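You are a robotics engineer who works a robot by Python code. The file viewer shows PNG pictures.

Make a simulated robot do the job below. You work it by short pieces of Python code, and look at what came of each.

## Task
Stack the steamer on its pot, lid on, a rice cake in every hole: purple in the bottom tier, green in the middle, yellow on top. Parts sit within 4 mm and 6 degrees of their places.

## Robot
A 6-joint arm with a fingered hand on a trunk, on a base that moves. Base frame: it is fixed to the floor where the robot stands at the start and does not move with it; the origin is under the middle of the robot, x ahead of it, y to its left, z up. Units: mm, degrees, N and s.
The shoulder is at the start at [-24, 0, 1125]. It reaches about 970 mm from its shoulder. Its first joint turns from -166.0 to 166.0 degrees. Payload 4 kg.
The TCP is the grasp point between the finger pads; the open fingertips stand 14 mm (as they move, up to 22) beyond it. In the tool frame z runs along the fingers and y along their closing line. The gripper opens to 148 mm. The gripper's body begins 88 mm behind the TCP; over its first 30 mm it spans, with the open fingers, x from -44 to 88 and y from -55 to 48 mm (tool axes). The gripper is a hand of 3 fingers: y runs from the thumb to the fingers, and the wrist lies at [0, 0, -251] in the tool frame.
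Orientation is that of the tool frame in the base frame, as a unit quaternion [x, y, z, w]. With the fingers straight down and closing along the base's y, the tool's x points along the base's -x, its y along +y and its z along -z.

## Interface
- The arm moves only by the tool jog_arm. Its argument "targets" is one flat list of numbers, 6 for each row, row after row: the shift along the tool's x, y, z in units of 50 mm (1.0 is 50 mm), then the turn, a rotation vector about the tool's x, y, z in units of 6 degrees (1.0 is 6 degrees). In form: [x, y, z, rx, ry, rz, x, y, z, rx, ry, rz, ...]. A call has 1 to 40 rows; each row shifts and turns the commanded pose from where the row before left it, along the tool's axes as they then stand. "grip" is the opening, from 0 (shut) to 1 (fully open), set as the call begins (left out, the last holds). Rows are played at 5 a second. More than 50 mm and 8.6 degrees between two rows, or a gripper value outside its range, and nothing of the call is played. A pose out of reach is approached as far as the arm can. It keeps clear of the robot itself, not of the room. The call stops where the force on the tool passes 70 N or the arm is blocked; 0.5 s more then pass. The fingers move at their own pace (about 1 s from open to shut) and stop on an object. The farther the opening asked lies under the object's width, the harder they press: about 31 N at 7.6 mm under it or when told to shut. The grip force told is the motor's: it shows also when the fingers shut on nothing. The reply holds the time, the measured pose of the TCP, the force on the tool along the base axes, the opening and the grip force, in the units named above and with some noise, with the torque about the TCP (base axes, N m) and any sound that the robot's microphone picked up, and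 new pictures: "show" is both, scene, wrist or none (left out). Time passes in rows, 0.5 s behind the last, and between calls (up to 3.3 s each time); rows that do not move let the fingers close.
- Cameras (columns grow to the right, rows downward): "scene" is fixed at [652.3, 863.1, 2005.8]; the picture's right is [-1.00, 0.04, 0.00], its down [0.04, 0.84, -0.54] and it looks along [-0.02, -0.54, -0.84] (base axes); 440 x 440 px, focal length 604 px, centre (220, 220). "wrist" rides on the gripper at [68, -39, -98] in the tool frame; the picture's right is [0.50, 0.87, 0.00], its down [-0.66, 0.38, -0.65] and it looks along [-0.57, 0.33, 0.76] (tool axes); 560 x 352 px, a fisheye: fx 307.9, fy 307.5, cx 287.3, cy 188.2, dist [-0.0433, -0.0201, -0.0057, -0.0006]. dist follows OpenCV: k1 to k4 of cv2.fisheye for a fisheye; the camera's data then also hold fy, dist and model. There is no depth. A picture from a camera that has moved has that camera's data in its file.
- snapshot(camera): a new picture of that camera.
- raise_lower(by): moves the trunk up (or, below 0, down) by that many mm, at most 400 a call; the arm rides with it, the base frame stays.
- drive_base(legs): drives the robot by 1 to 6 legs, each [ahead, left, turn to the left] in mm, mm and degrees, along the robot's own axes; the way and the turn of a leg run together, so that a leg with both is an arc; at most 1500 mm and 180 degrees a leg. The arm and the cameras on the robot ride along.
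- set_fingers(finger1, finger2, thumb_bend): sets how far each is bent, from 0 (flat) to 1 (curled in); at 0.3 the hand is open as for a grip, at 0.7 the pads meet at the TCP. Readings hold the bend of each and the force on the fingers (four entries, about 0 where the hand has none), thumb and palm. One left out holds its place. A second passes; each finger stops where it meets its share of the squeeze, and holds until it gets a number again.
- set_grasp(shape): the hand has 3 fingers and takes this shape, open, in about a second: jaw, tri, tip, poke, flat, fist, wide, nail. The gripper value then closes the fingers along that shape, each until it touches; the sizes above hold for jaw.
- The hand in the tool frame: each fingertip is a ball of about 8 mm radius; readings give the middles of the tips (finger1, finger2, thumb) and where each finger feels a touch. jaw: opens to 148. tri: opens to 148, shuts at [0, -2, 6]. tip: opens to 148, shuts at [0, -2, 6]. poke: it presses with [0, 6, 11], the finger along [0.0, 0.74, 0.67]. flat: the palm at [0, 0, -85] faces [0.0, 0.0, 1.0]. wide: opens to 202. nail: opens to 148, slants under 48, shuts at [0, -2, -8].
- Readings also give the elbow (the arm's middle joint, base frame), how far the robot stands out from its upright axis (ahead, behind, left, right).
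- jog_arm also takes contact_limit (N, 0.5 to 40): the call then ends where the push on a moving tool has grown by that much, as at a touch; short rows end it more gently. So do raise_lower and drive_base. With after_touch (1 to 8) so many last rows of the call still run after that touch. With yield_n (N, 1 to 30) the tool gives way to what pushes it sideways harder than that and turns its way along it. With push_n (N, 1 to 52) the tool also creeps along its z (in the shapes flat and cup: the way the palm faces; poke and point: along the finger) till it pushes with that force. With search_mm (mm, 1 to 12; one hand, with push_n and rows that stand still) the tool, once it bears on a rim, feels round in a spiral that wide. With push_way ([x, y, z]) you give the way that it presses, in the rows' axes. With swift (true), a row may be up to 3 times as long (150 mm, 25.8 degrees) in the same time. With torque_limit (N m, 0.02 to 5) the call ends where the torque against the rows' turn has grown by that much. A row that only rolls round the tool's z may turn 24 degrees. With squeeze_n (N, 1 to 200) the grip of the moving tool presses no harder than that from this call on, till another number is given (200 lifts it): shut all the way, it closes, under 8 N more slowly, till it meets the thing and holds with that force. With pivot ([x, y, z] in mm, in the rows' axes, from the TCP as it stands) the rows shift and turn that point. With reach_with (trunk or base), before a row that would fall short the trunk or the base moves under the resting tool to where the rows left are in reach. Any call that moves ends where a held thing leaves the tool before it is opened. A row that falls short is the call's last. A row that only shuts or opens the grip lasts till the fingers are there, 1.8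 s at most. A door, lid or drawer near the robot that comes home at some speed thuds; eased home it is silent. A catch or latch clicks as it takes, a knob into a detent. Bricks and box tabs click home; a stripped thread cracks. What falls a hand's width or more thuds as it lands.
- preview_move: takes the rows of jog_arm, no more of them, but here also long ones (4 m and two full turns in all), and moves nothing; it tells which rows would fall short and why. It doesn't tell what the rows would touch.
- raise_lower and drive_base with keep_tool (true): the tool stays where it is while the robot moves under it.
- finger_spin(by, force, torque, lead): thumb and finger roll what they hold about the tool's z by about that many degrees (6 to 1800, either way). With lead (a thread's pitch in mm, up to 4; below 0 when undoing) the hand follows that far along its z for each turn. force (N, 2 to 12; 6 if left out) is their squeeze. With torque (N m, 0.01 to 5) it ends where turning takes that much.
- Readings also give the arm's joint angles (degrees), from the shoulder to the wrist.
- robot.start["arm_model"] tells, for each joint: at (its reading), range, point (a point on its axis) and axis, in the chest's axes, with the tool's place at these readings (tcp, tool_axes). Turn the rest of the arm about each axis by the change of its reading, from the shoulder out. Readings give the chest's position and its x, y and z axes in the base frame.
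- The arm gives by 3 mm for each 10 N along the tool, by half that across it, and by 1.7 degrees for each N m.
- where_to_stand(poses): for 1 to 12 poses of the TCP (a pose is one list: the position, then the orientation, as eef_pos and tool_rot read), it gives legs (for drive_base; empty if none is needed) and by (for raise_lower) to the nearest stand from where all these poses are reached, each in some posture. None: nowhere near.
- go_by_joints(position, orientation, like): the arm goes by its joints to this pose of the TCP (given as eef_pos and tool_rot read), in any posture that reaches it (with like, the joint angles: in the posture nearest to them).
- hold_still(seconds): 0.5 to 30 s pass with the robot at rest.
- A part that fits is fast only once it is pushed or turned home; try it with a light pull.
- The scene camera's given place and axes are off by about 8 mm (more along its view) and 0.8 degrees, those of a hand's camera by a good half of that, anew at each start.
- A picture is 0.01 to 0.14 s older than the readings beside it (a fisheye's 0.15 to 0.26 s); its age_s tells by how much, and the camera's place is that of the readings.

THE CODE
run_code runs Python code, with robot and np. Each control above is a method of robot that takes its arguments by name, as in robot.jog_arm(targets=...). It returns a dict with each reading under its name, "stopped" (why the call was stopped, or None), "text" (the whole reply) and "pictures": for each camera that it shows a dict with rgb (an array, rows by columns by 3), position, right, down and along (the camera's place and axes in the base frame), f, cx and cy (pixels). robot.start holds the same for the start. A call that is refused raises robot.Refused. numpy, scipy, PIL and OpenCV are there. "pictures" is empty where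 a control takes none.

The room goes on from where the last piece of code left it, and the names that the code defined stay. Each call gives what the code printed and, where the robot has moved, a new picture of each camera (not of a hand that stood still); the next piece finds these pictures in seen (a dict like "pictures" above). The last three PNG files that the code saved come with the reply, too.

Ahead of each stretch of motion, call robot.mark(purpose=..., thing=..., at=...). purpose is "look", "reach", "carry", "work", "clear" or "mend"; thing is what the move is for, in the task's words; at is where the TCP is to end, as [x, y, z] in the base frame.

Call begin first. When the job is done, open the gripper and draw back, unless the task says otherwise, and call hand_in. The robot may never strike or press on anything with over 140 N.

Request:
begin()

```text
The code runs in /workdir/runs/start0.
time_s: 0.0
eef_pos: [371.6, 103.0, 1084.6]
tool_rot: [0.001, 1.0, 0.0, 0.0]
ft_force: [0.0, -0.7, 0.0]
torque: [-0.03, -0.03, -0.01]
finger_gap: 147.8
finger_force: 0.0
shape: jaw
bend: [0.3, 0.3, 0.3]
finger forces: [0.1, 0.0, 0.2, 0.1, 0.1, 0.0]
fingertips: [[71.4, 40.6, 6.2], [-70.8, 40.5, 5.3], [0.5, -82.8, 7.0]]
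joint angles: [-15.7, 2.0, 0.0, 113.3, -2.4, 57.5, -73.1]
elbow: [72.8, 13.9, 1491.6]
trunk travel left (down, up): [-275.0, 42.0]
robot x, y, heading: [0.2, -1.8, 0.0]
stands out: [455.0, 278.0, 354.0, 260.0]
chest position: [-54.0, -0.7, 1129.2]
chest axes: [[0.9912, 0.0, -0.1322], [0.0, 1.0, 0.0], [0.1322, 0.0, 0.9912]]
at 0 s; pictures: scene, wrist
```

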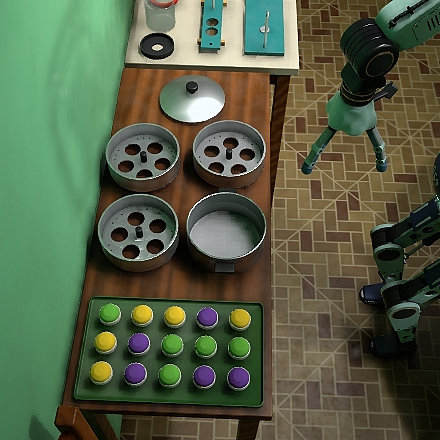

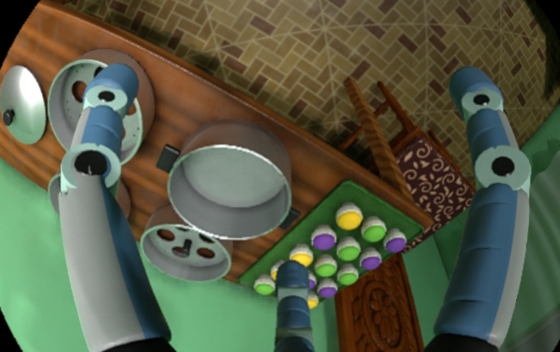

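```python
import numpy as np, cv2, json
from PIL import Image
st=robot.start
for k,v in st.items():
    if k=='pictures':
        for c,p in v.items():
            print(c,{a:(b if a!='rgb' else b.shape) for a,b in p.items()})
    elif k!='text': print(k,v)
def save(img,name,s=1,box=None):
    im=Image.fromarray(np.asarray(img).astype(np.uint8))
    if box: im=im.crop(box)
    im=im.resize((int(im.width*s),int(im.height*s)),Image.BICUBIC)
    im.save(name)
sc=[robot.snapshot(camera='scene') for i in range(8)]
print(sc[0].keys())
```

```text
stopped None
time_s 0.0
eef_pos [371.6, 103.0, 1084.6]
tool_rot [0.001, 1.0, 0.0, 0.0]
ft_force [0.0, -0.7, 0.0]
torque [-0.03, -0.03, -0.01]
finger_gap 147.8
finger_force 0.0
shape jaw
bend [0.3, 0.3, 0.3]
finger forces [0.1, 0.0, 0.2, 0.1, 0.1, 0.0]
fingertips [[71.4, 40.6, 6.2], [-70.8, 40.5, 5.3], [0.5, -82.8, 7.0]]
joint angles [-15.7, 2.0, 0.0, 113.3, -2.4, 57.5, -73.1]
elbow [72.8, 13.9, 1491.6]
trunk travel left (down, up) [-275.0, 42.0]
robot x, y, heading [0.2, -1.8, 0.0]
stands out [455.0, 278.0, 354.0, 260.0]
chest position [-54.0, -0.7, 1129.2]
chest axes [[0.9912, 0.0, -0.1322], [0.0, 1.0, 0.0], [0.1322, 0.0, 0.9912]]
scene {'position': array([ 652.3,  863.1, 2005.8]), 'right': array([-0.9991,  0.0435,  0.    ]), 'down': array([ 0.0365,  0.838 , -0.5444]), 'along': array([-0.0237, -0.5439, -0.8388]), 'f': 604.4, 'cx': 220.0, 'cy': 220.0, 'age_s': 0.113, 'rgb': (440, 440, 3)}
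wrist {'position': array([ 304.2,   63.6, 1182.2]), 'right': array([-0.4995,  0.8663, -0.0018]), 'down': array([0.6556, 0.3794, 0.6527]), 'along': array([ 0.5662,  0.3249, -0.7575]), 'f': 307.9, 'cx': 287.3, 'cy': 188.2, 'fy': 307.5, 'dist': array([-0.0433, -0.0201, -0.0057, -0.0006]), 'model': 'fisheye', 'age_s': 0.239, 'rgb': (352, 560, 3)}
arm_model {'at': [-15.71, 1.98, 0.0, 113.27, -2.44, 57.46, -73.1], 'range': [[-164.0, 164.0], [-84.0, 118.0], [0.0, 0.0], [2.0, 147.0], [-164.0, 164.0], [-115.0, 115.0], [-172.0, 172.0]], 'point': [[30.0, 0.0, -167.5], [30.0, 0.0, 0.0], [33.7, 1.1, 112.3], [79.0, 13.8, 372.9], [190.9, 45.3, 360.1], [395.5, 102.8, 259.9], [404.8, 102.8, 190.5]], 'axis': [[0.0, 0.0, -1.0], [-0.2708, 0.9626, 0.0], [0.0, 0.0, 0.0], [-0.2708, 0.9626, 0.0], [0.8707, 0.245, -0.4264], [-0.288, 0.9569, -0.0384], [0.1324, 0.0, -0.9912]], 'slides': [False, False, False, False, False, False, False], 'tcp': [428.7, 102.8, 11.4], 'tool_axes': [[-0.9912, 0.0001, -0.1324], [0.0001, 1.0, 0.0], [0.1324, 0.0, -0.9912]]}
dict_keys(['stopped', 'text', 'taken', 'pictures'])
at 0 s; pictures: none, as the robot has not moved
```

```python
print(sc[0]['text'],sc[0]['taken'])
def avgsnap(cam,n=8):
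    L=[robot.snapshot(camera=cam)['pictures'][cam] for i in range(n)]
    p=dict(L[-1]); p['rgb']=np.mean([l['rgb'].astype(float) for l in L],0)
    for k in ['position','right','down','along']:
        p[k]=np.mean([l[k] for l in L],0)
    return p
S0=avgsnap('scene',16); W0=avgsnap('wrist',16)
save(S0['rgb'],'a.png',5,(80,60,290,290))
save(S0['rgb'],'b.png',5,(60,280,290,430))
save(W0['rgb'],'c.png',2.5)
```

```text
taken
at 0 s; pictures: a.png, b.png, c.png
```

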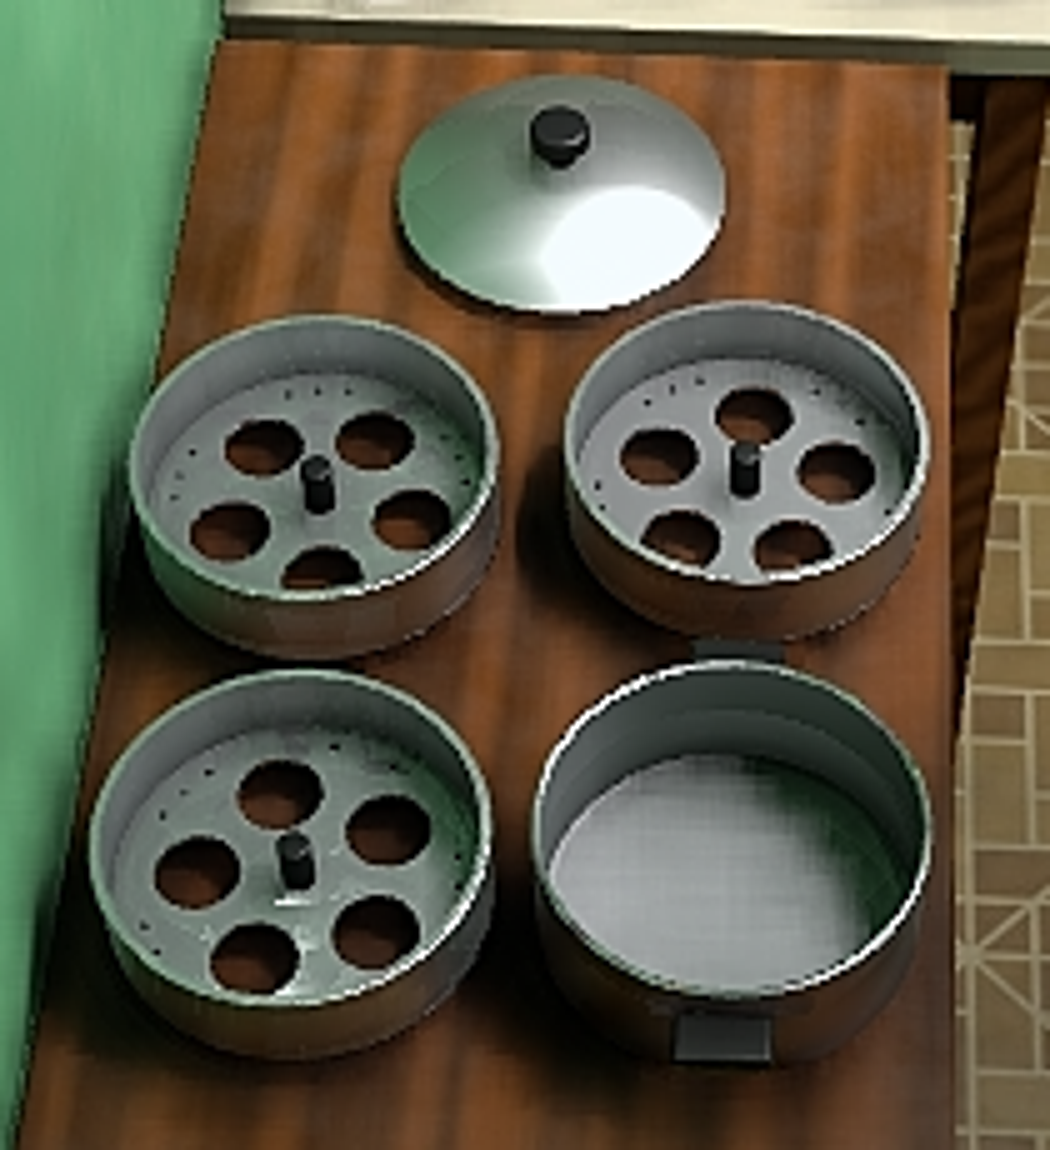

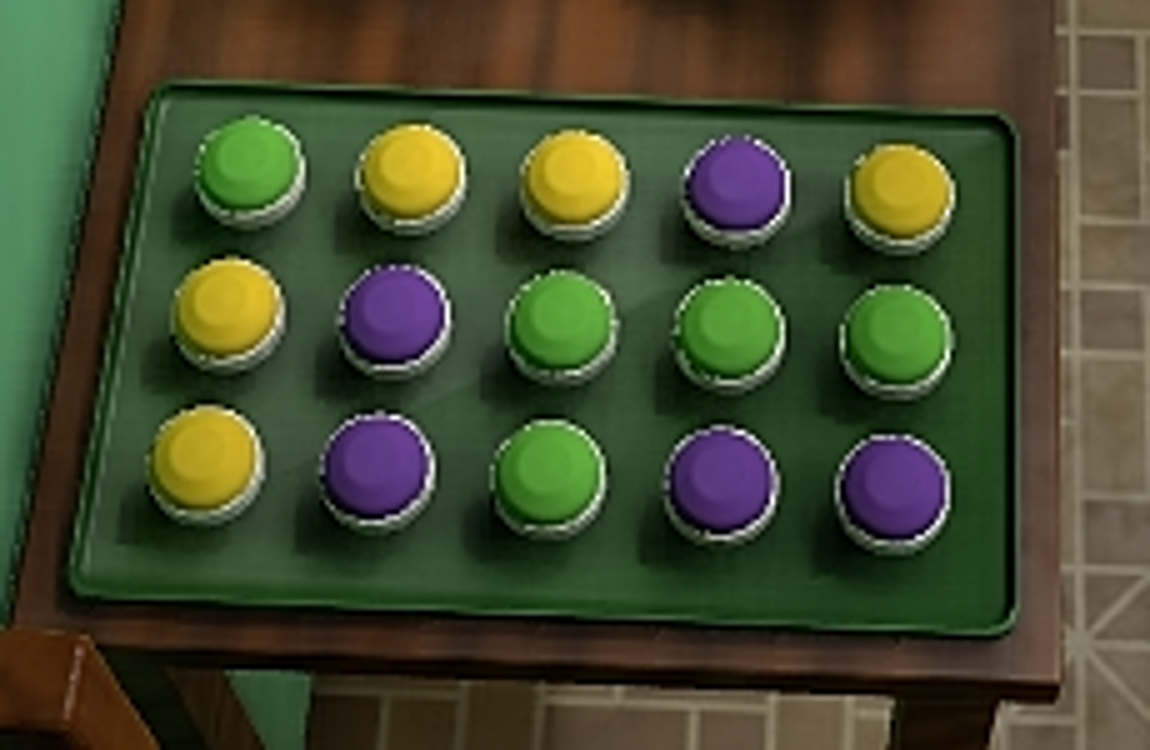

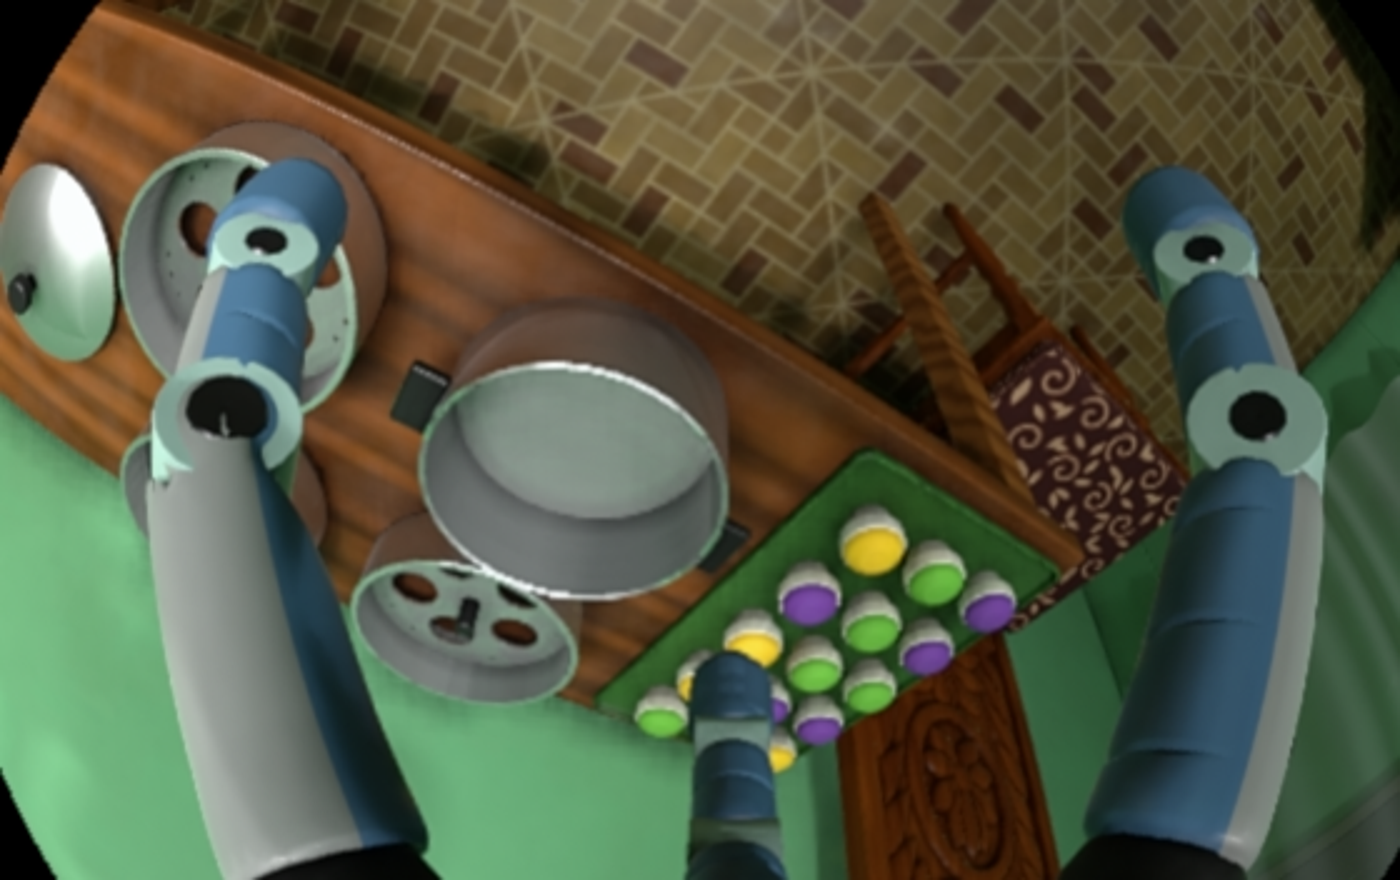

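```python
from scipy.spatial.transform import Rotation as Rot
from scipy.optimize import least_squares
def camR(p): 
    M=np.array([p['right'],p['down'],p['along']],float).T
    U,_,Vt=np.linalg.svd(M); return U@Vt
def proj(p,X):
    X=np.atleast_2d(np.asarray(X,float)); Y=(X-p['position'])@camR(p)
    if p.get('model')=='fisheye':
        r=np.hypot(Y[:,0],Y[:,1]); th=np.arctan2(r,Y[:,2]); k=p['dist']
        td=th*(1+k[0]*th**2+k[1]*th**4+k[2]*th**6+k[3]*th**8)
        s=td/np.maximum(r,1e-9)
        return np.c_[p['f']*Y[:,0]*s+p['cx'],p['fy']*Y[:,1]*s+p['cy']]
    return np.c_[p['f']*Y[:,0]/Y[:,2]+p['cx'],p['f']*Y[:,1]/Y[:,2]+p['cy']]
def ray(p,uv):
    uv=np.atleast_2d(np.asarray(uv,float))
    if p.get('model')=='fisheye':
        x=(uv[:,0]-p['cx'])/p['f']; y=(uv[:,1]-p['cy'])/p['fy']; td=np.hypot(x,y); th=td.copy(); k=p['dist']
        for i in range(20):
            f=th*(1+k[0]*th**2+k[1]*th**4+k[2]*th**6+k[3]*th**8)-td
            d=1+3*k[0]*th**2+5*k[1]*th**4+7*k[2]*th**6+9*k[3]*th**8
            th=th-f/d
        s=np.sin(th)/np.maximum(td,1e-9); D=np.c_[x*s,y*s,np.cos(th)]
    else:
        D=np.c_[(uv[:,0]-p['cx'])/p['f'],(uv[:,1]-p['cy'])/p['f'],np.ones(len(uv))]; D/=np.linalg.norm(D,axis=1)[:,None]
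    return D@camR(p).T
def onz(p,uv,z):
    D=ray(p,uv); t=(z-p['position'][2])/D[:,2]; return p['position']+D*t[:,None]
def tri(obs):
    A=np.zeros((3,3)); b=np.zeros(3)
    for p,uv in obs:
        d=ray(p,uv)[0]; M=np.eye(3)-np.outer(d,d); A+=M; b+=M@p['position']
    X=np.linalg.solve(A,b)
    return X,[np.linalg.norm(np.cross(X-p['position'],ray(p,uv)[0])) for p,uv in obs]
a=lambda u,v:(80+u/5,60+v/5); b=lambda u,v:(60+u/5,280+v/5); c=lambda u,v:(u/2.5,v/2.5)
np.set_printoptions(precision=1,suppress=True,linewidth=160)
for n,s,w in [('lidknob',a(560,128),c(16,293)),('post FL',a(295,845),c(466,628)),('y1',b(900,185),c(872,555)),('g',b(895,330),c(935,585)),('p',b(892,485),c(992,612)),('p2',b(738,178),c(809,607)),('g far',b(248,157),c(659,723)),('tray c1',b(1012,118),c(868,452)),('tray c2',b(1012,630),c(1058,574)),('table c',b(1060,683),c(1082,555)),('table c0',a(948,68),c(105,12)),('handle',a(770,1062),c(748,532))]:
    print(n,*tri([(S0,s),(W0,w)]))
```

```text
lidknob [ 675.7 -336.4  834.2] [np.float64(2.9767228340977665), np.float64(2.9767228340977754)]
post FL [804.4 122.3 835.1] [np.float64(1.8023664763736333), np.float64(1.8023664763737692)]
y1 [585.7 345.2 826.7] [np.float64(2.2588277175145417), np.float64(2.2588277175144325)]
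g [590.8 408.9 825.1] [np.float64(3.217479293836577), np.float64(3.217479293836662)]
p [594.7 474.2 825.4] [np.float64(4.459217127864702), np.float64(4.4592171278647115)]
p2 [653.8 339.2 826.5] [np.float64(2.320580882931957), np.float64(2.320580882931976)]
g far [861.5 320.3 826.3] [np.float64(1.7504356002871446), np.float64(1.7504356002869839)]
tray c1 [532.  303.8 797.8] [np.float64(3.7242356195192516), np.float64(3.724235619519376)]
tray c2 [551.  524.7 798.4] [np.float64(2.5209087384834303), np.float64(2.520908738483565)]
table c [532.2 542.8 785.1] [np.float64(2.896578702559086), np.float64(2.896578702559001)]
table c0 [ 459.1 -343.3  811.2] [np.float64(34.46767299918454), np.float64(34.467672999184884)]
handle [593.4 248.7 844.7] [np.float64(2.3484548163059795), np.float64(2.348454816306037)]
at 0 s; pictures: none, as the robot has not moved
```

```python
def circ(cx,cy,z,r,n=360):
    t=np.linspace(0,2*np.pi,n,endpoint=False); return np.c_[cx+r*np.cos(t),cy+r*np.sin(t),np.full(n,z)]
def fitc(obs,x0,fix={}):
    def full(v):
        x=np.array(x0,float); idx=[i for i in range(4) if i not in fix]; x[idx]=v
        for k in fix: x[k]=fix[k]
        return x
    def res(v):
        x=full(v); o=[]
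        for p,uv in obs:
            P=onz(p,uv,x[2]); o+=list(np.hypot(P[:,0]-x[0],P[:,1]-x[1])-x[3])
        return o
    r=least_squares(res,[x0[i] for i in range(4) if i not in fix]); return full(r.x),np.sqrt(np.mean(np.square(r.fun)))
print('pot',fitc([(S0,[a(535,830),a(930,835),a(735,661),a(735,995),a(600,708),a(860,957),a(590,945)]),(W0,[c(422,465),c(727,490),c(550,366),c(590,596),c(670,408),c(470,555)])],[620,130,880,85]))
print('FL',fitc([(S0,[a(95,835),a(487,835),a(305,673),a(285,1001),a(420,957)]),(W0,[c(356,610),c(577,660),c(440,564),c(500,701)])],[800,130,860,85]))
print('NR',fitc([(S0,[a(568,440),a(927,440),a(745,303),a(745,579)]),(W0,[c(124,250),c(200,152),c(353,320),c(305,408),c(150,355)])],[620,-100,860,85]))
print('FR',fitc([(S0,[a(132,460),a(497,460),a(325,317),a(305,598)]),(W0,[c(123,475)])],[800,-100,860,85]))
print('lid',fitc([(S0,[a(398,195),a(726,195),a(565,75),a(560,313)]),(W0,[c(48,165),c(116,280),c(70,360)])],[680,-330,800,85]))
for n,s in [('table near L',b(1060,683)),('table near R',a(948,68)),('table far R',a(218,42)),('far',b(10,620)),('far',b(120,0))]: print(n,onz(S0,s,787))
```

```text
pot (array([604.7, 135.4, 862. ,  88.8]), np.float64(1.4489949940472724))
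FL (array([804.7, 122.1, 846.6,  88.7]), np.float64(1.7016681301373267))
NR (array([ 586.1, -106.3,  842.3,   90.1]), np.float64(1.2899797831432045))
FR (array([ 801.5, -106.3,  840.3,   90.2]), np.float64(0.35794595595781176))
lid (array([ 676.4, -329.2,  790.5,   90.6]), np.float64(0.8807084699154771))
table near L [[535.  542.1 787. ]]
table near R [[ 454.9 -418.4  787. ]]
table far R [[ 871.8 -457.7  787. ]]
far [[953.9 498.9 787. ]]
far [[931.8 220.8 787. ]]
at 0 s; pictures: none, as the robot has not moved
```

```python
save(S0['rgb'],'a.png',6,(280,0,440,190))
save(S0['rgb'],'b.png',2.6)
q=[0,1,0,0]
poses=[[875,455,820]+q,[865,320,820]+q,[590,475,820]+q,[586,345,820]+q,[676,-329,830]+q,[801,-106,830]+q,[605,135,1080]+q,[550,135,1080]+q,[875,455,1000]+q]
print(robot.where_to_stand(poses=poses))
print(onz(S0,[(360,293),(368,346)],30), onz(S0,[(373,240),(378,292)],450))
for t in st['fingertips']:
    X=np.array(st['eef_pos'])+Rot.from_quat(st['tool_rot']).apply(t); print(X,proj(S0,X),proj(W0,X))
```

```text
{'stopped': None, 'text': 'legs: [[375.0, 150.0, 0.0]]\nby: 0.0', 'legs': [[375.0, 150.0, 0.0]], 'by': 0.0, 'pictures': {}}
[[104.7 -81.8  30. ]
 [111.4 119.2  30. ]] [[152.3 -54.2 450. ]
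 [169.4 118.1 450. ]]
[ 300.3  143.7 1078.4] [[384.4 163.1]] [[464.3  89.6]]
[ 442.5  143.4 1079.3] [[311.8 165.2]] [[287.6 276.1]]
[ 370.9   20.2 1077.6] [[338.8 117.3]] [[112.8  87.2]]
at 0 s; pictures: scene, wrist, a.png, b.png
```

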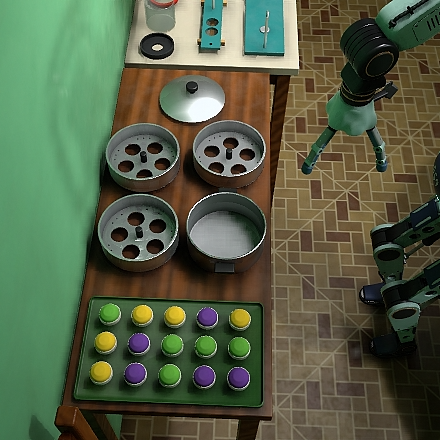

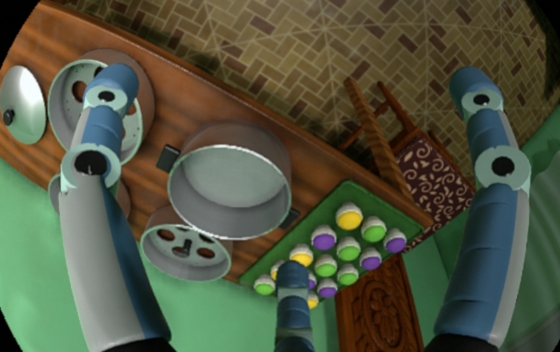

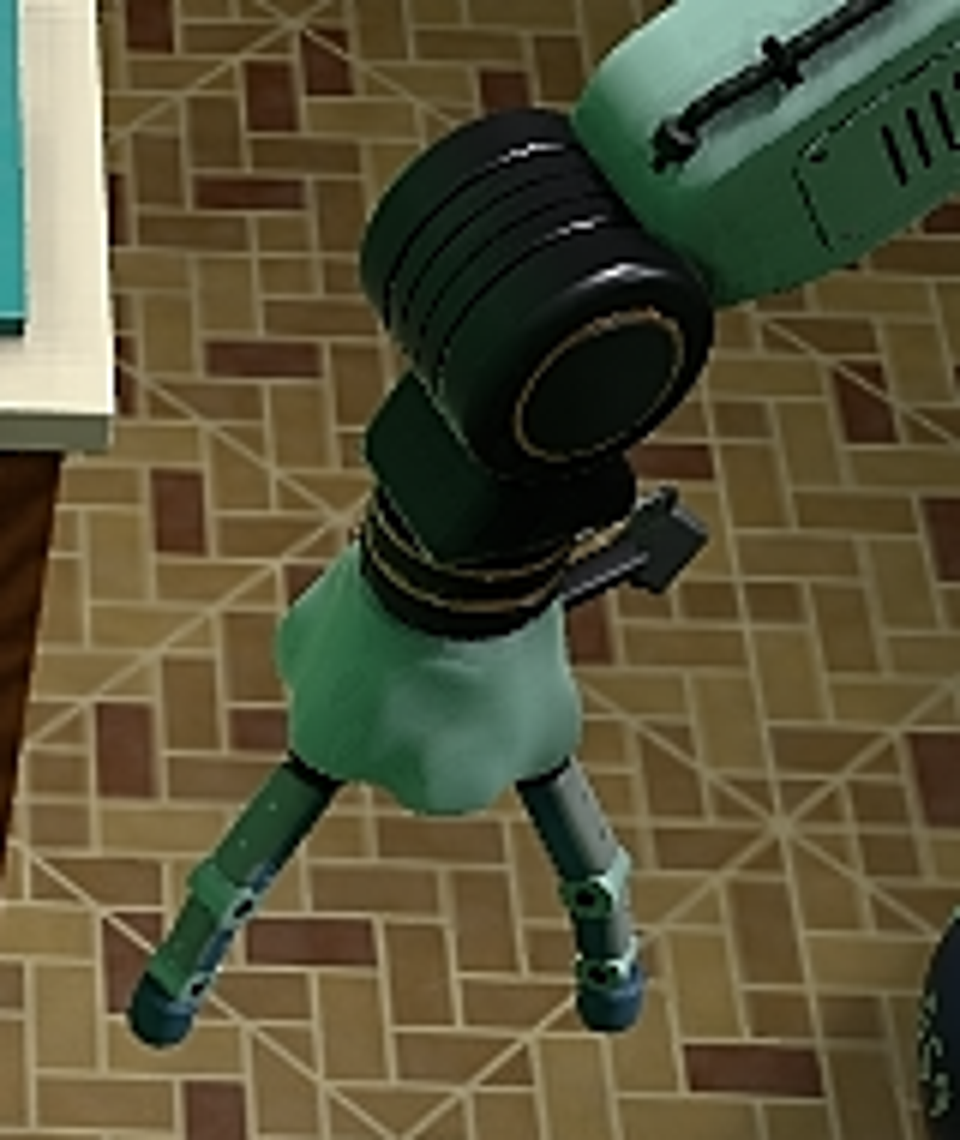

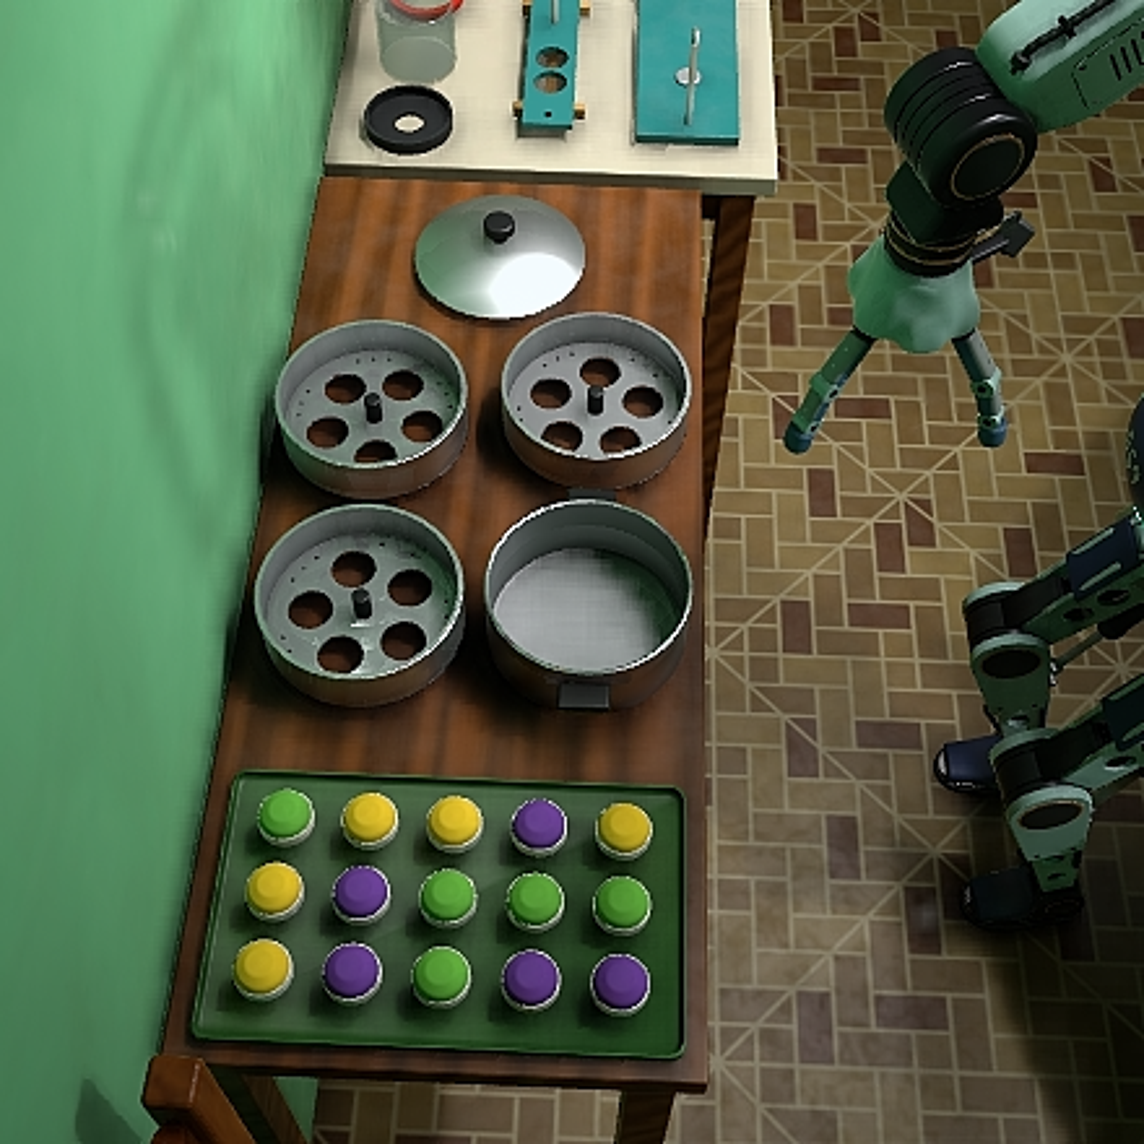

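```python
AM=st['arm_model']; q0=np.array(AM['at']); rng=np.array(AM['range'])
def fk(q):
    R=np.eye(3); t=np.zeros(3)
    for i in range(7):
        ax=np.array(AM['axis'][i]); 
        if np.linalg.norm(ax)<.5: continue
        Ri=Rot.from_rotvec(ax/np.linalg.norm(ax)*np.radians(q[i]-q0[i])).as_matrix(); p=np.array(AM['point'][i])
        t=t+R@(p-Ri@p); R=R@Ri
    return R@np.array(AM['tcp'])+t, R@np.array(AM['tool_axes']).T
def Rdown(yaw): return Rot.from_euler('z',yaw,degrees=True)*Rot.from_quat([0,1,0,0])
def ik(X,yaw,chest,CA,qi=None):
    CA=np.array(CA).T; Xc=CA.T@(np.array(X,float)-chest); Rc=CA.T@Rdown(yaw).as_matrix()
    def res(q):
        p,R=fk(q); return np.r_[p-Xc,300*Rot.from_matrix(R.T@Rc).as_rotvec(),q[2]]
    r=least_squares(res,q0 if qi is None else qi); return r.x,np.linalg.norm(r.fun)
T={'cakefar':[875,455,815],'cakefar2':[865,320,815],'cakenear':[586,345,815],'lid':[676,-329,825],'lidup':[676,-329,900],'FR':[801,-106,825],'nearhole':[550,135,880],'top':[605,135,1090]}
for base in [(280,190),(300,170),(320,170)]:
    ch=np.array(st['chest position'])+[base[0],base[1],0]; print(base)
    for n,X in T.items(): print('  ',n,*ik(X,0,ch,st['chest axes']))
print(ik([805,122,830],-60,ch,st['chest axes']))
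```

```text
(280, 190)
   cakefar [-23.1  62.2  -0.   53.9  -3.6  57.  -65.1] 8.743135607086155e-13
   cakefar2 [-12.1  53.4   0.   72.5  -2.2  46.8 -76.6] 2.5471993515417805e-13
   cakenear [-24.9  31.1   0.  130.8 -15.9  11.7 -49.7] 2.1653160259479856e-13
   lid [  50.8   62.1   -0.    57.     7.1   56.3 -144.5] 2.77060795772973e-13
   lidup [  51.4   55.5    0.    57.6    6.7   62.4 -144.3] 2.6385223365377596e-13
   FR [  28.4   52.6    0.    73.7    4.9   47.1 -121.5] 2.1718347626700515e-13
   nearhole [  10.6   15.     0.   143.4    5.7   14.2 -106. ] 4.134797602489075e-13
   top [   9.7   -6.6   -0.   122.5    1.5   56.7 -100.4] 2.9576462140968444e-13
(300, 170)
   cakefar [-25.4  60.4   0.   58.1  -4.   54.7 -62.5] 6.102856168956697e-13
   cakefar2 [-14.3  51.4   0.   77.   -2.7  44.3 -73.9] 1.3372984497945872e-13
   cakenear [-29.1  30.9   0.  132.3 -20.1  10.8 -41.3] 2.8346888009688907e-12
   lid [  51.    57.3   -0.    67.5    7.6   50.6 -145.6] 1.8589956772540966e-13
   lidup [  51.7   50.4    0.    68.     7.1   57.1 -145.3] 1.9869110117268845e-13
   FR [  27.6   49.1   -0.    81.6    5.2   42.7 -121.2] 2.5257651951312095e-13
   nearhole [   7.2   13.4   -0.   147.4    4.7   11.7 -101.7] 5.893344819679471e-13
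   top [  6.6  -9.9  -0.  126.1   1.   56.3 -97.1] 5.820055188217944e-13
(320, 170)
   cakefar [-26.1  57.4  -0.   64.9  -4.3  51.  -61.3] 3.332426815322039e-13
   cakefar2 [-14.8  49.    0.   82.5  -2.9  41.2 -73.2] 3.076806098897527e-10
   cakenear [-30.7  30.2  -0.  135.4 -26.3   8.8 -33.5] 3.016632389407215e-13
   lid [  52.4   55.6    0.    71.6    8.    48.4 -147.5] 1.8477076876633302e-13
   lidup [  53.1   48.6   -0.    72.     7.4   55.  -147.2] 1.1539764987983701e-09
   FR [  28.5   47.    -0.    86.3    5.6   40.1 -122.6] 2.349953356714953e-13
   nearhole [   7.8   12.1    0.   150.8    6.1    9.6 -103.8] 1.2027390886435429e-10
   top [  7.  -12.9   0.  129.2   1.1  56.2 -97.6] 2.2670432701820573e-12
(array([  5.3,  39. ,   0. , 101.8,   1.3,  31.6, -36.4]), np.float64(5.366187719773827e-10))
at 0 s; pictures: none, as the robot has not moved
```

```python
LOG=[]
def show(r,keys=('stopped','time_s','eef_pos','tool_rot','ft_force','torque','finger_gap','finger_force','finger forces','fingertips','joint angles','robot x, y, heading','chest position')):
    print(' | '.join(f"{k}: {r.get(k)}" for k in keys if k in r))
robot.mark(purpose='reach',thing='bottom tier of the steamer',at=[647,293,1085])
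r=robot.drive_base(legs=[[275,190,0]])
print(r['text']); last=r
S1=avgsnap('scene',12); W1=avgsnap('wrist',12)
print({k:v for k,v in W1.items() if k!='rgb'})
save(W1['rgb'],'c.png',2.5); save(S1['rgb'],'b.png',2.6)
```

```text
time_s: 2.4
eef_pos: [643.6, 291.1, 1083.8]
tool_rot: [0.001, 1.0, 0.0, 0.001]
ft_force: [-0.2, 0.7, -0.3]
torque: [0.01, -0.03, 0.0]
finger_gap: 147.8
finger_force: 0.0
shape: jaw
bend: [0.3, 0.3, 0.3]
finger forces: [0.1, 0.0, 0.0, 0.0, 0.0, 0.1]
fingertips: [[71.4, 40.6, 6.2], [-70.8, 40.5, 5.3], [0.5, -82.8, 7.0]]
joint angles: [-15.7, 2.0, 0.0, 113.2, -2.4, 57.5, -73.1]
elbow: [342.0, 203.2, 1488.4]
trunk travel left (down, up): [-275.0, 42.0]
robot x, y, heading: [271.0, 188.4, 0.1]
stands out: [454.0, 279.0, 353.0, 260.0]
chest position: [216.7, 189.6, 1129.1]
chest axes: [[0.9913, 0.0001, -0.1314], [0.0, 1.0, 0.0004], [0.1314, -0.0004, 0.9913]]
{'position': array([ 574.8,  251.1, 1181.9]), 'right': array([-0.5,  0.9,  0. ]), 'down': array([0.7, 0.4, 0.7]), 'along': array([ 0.6,  0.3, -0.8]), 'f': 307.9, 'cx': 287.3, 'cy': 188.2, 'fy': 307.5, 'dist': array([-0., -0., -0., -0.]), 'model': 'fisheye', 'age_s': 0.247}
at 2 s; pictures: scene, wrist, c.png, b.png
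```

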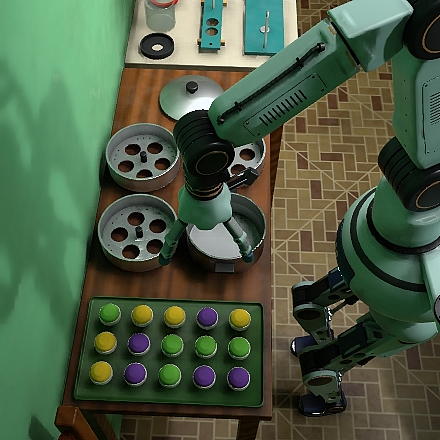

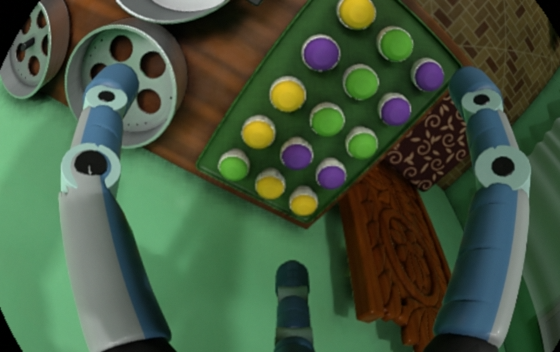

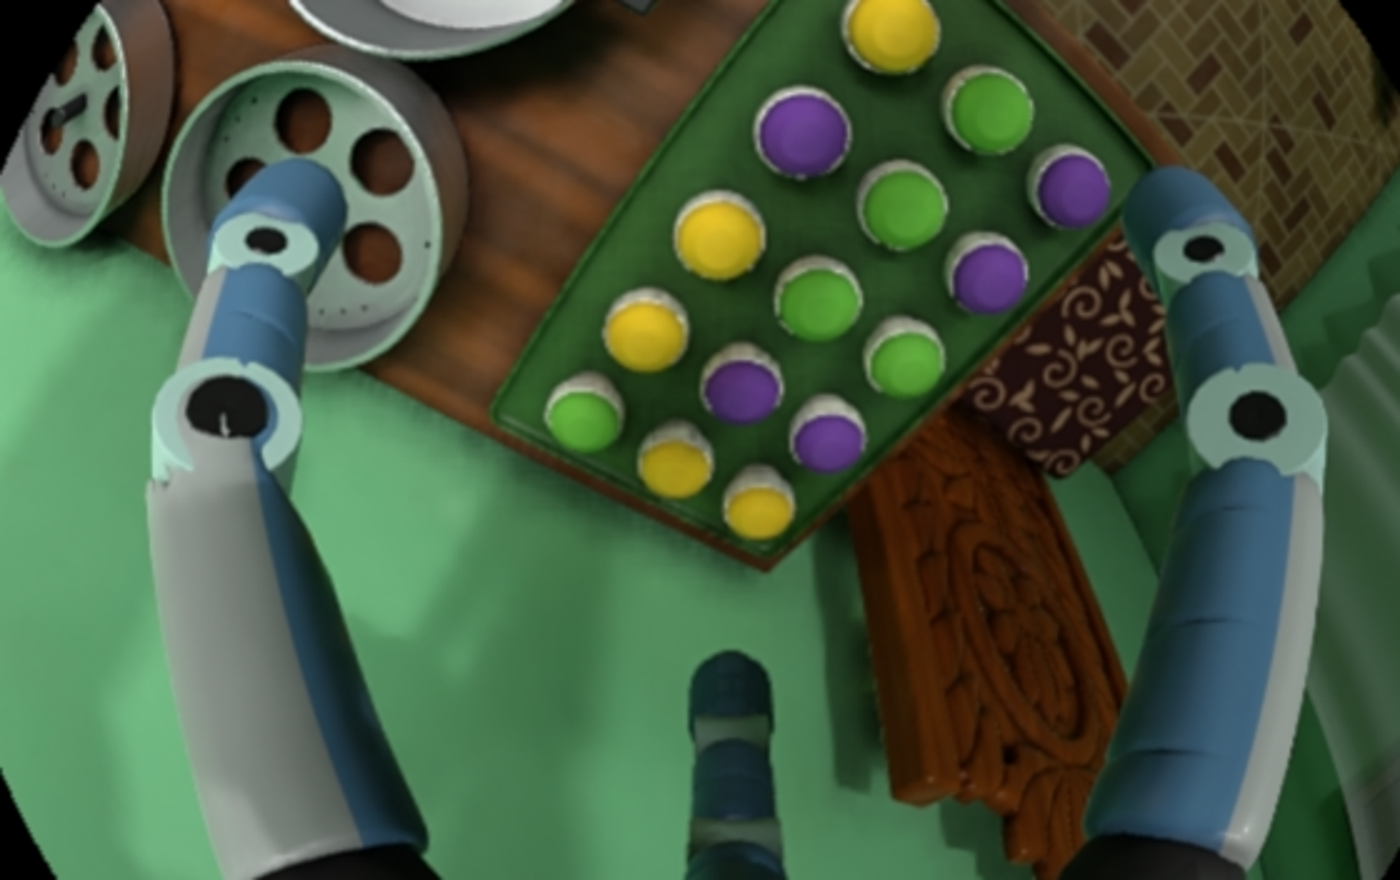

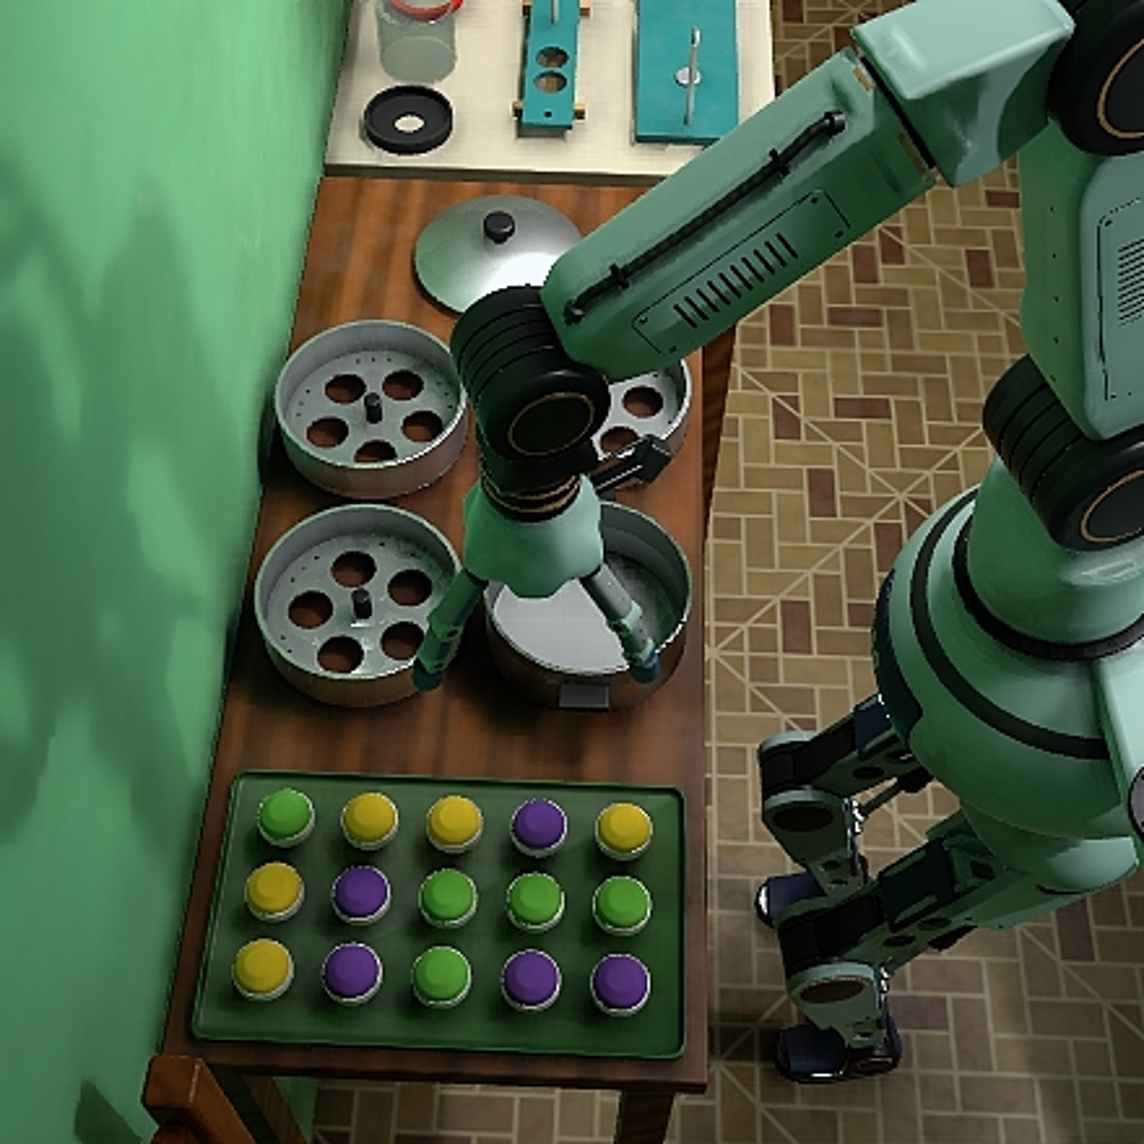

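```python
np.set_printoptions(precision=2,suppress=True,linewidth=170)
L=[robot.snapshot(camera='wrist') for i in range(10)]
print(L[0].keys())
P=np.array([l['pictures']['wrist']['position'] for l in L]); print(P, P.std(0))
print(np.array([l['pictures']['wrist']['along'] for l in L])*1000)
print(np.array([l['pictures']['wrist']['rgb'].astype(float) for l in L]).std(0).mean())
save(W1['rgb'],'a.png',6,(200,0,460,230))
save(W0['rgb'],'b.png',8,(290,170,430,300))
```

```text
dict_keys(['stopped', 'text', 'taken', 'pictures'])
[[ 574.8  251.1 1181.9]
 [ 574.8  251.1 1181.9]
 [ 574.8  251.1 1181.9]
 [ 574.8  251.1 1181.9]
 [ 574.8  251.1 1181.9]
 [ 574.8  251.1 1181.9]
 [ 574.8  251.1 1181.9]
 [ 574.8  251.1 1181.9]
 [ 574.8  251.1 1181.9]
 [ 574.8  251.1 1181.9]] [0. 0. 0.]
[[ 566.   327.6 -756.6]
 [ 566.   327.6 -756.6]
 [ 566.   327.6 -756.6]
 [ 566.   327.6 -756.6]
 [ 566.   327.6 -756.6]
 [ 566.   327.6 -756.6]
 [ 566.   327.6 -756.6]
 [ 566.   327.6 -756.6]
 [ 566.   327.6 -756.6]
 [ 566.   327.6 -756.6]]
4.266028807178383
at 2 s; pictures: a.png, b.png
```

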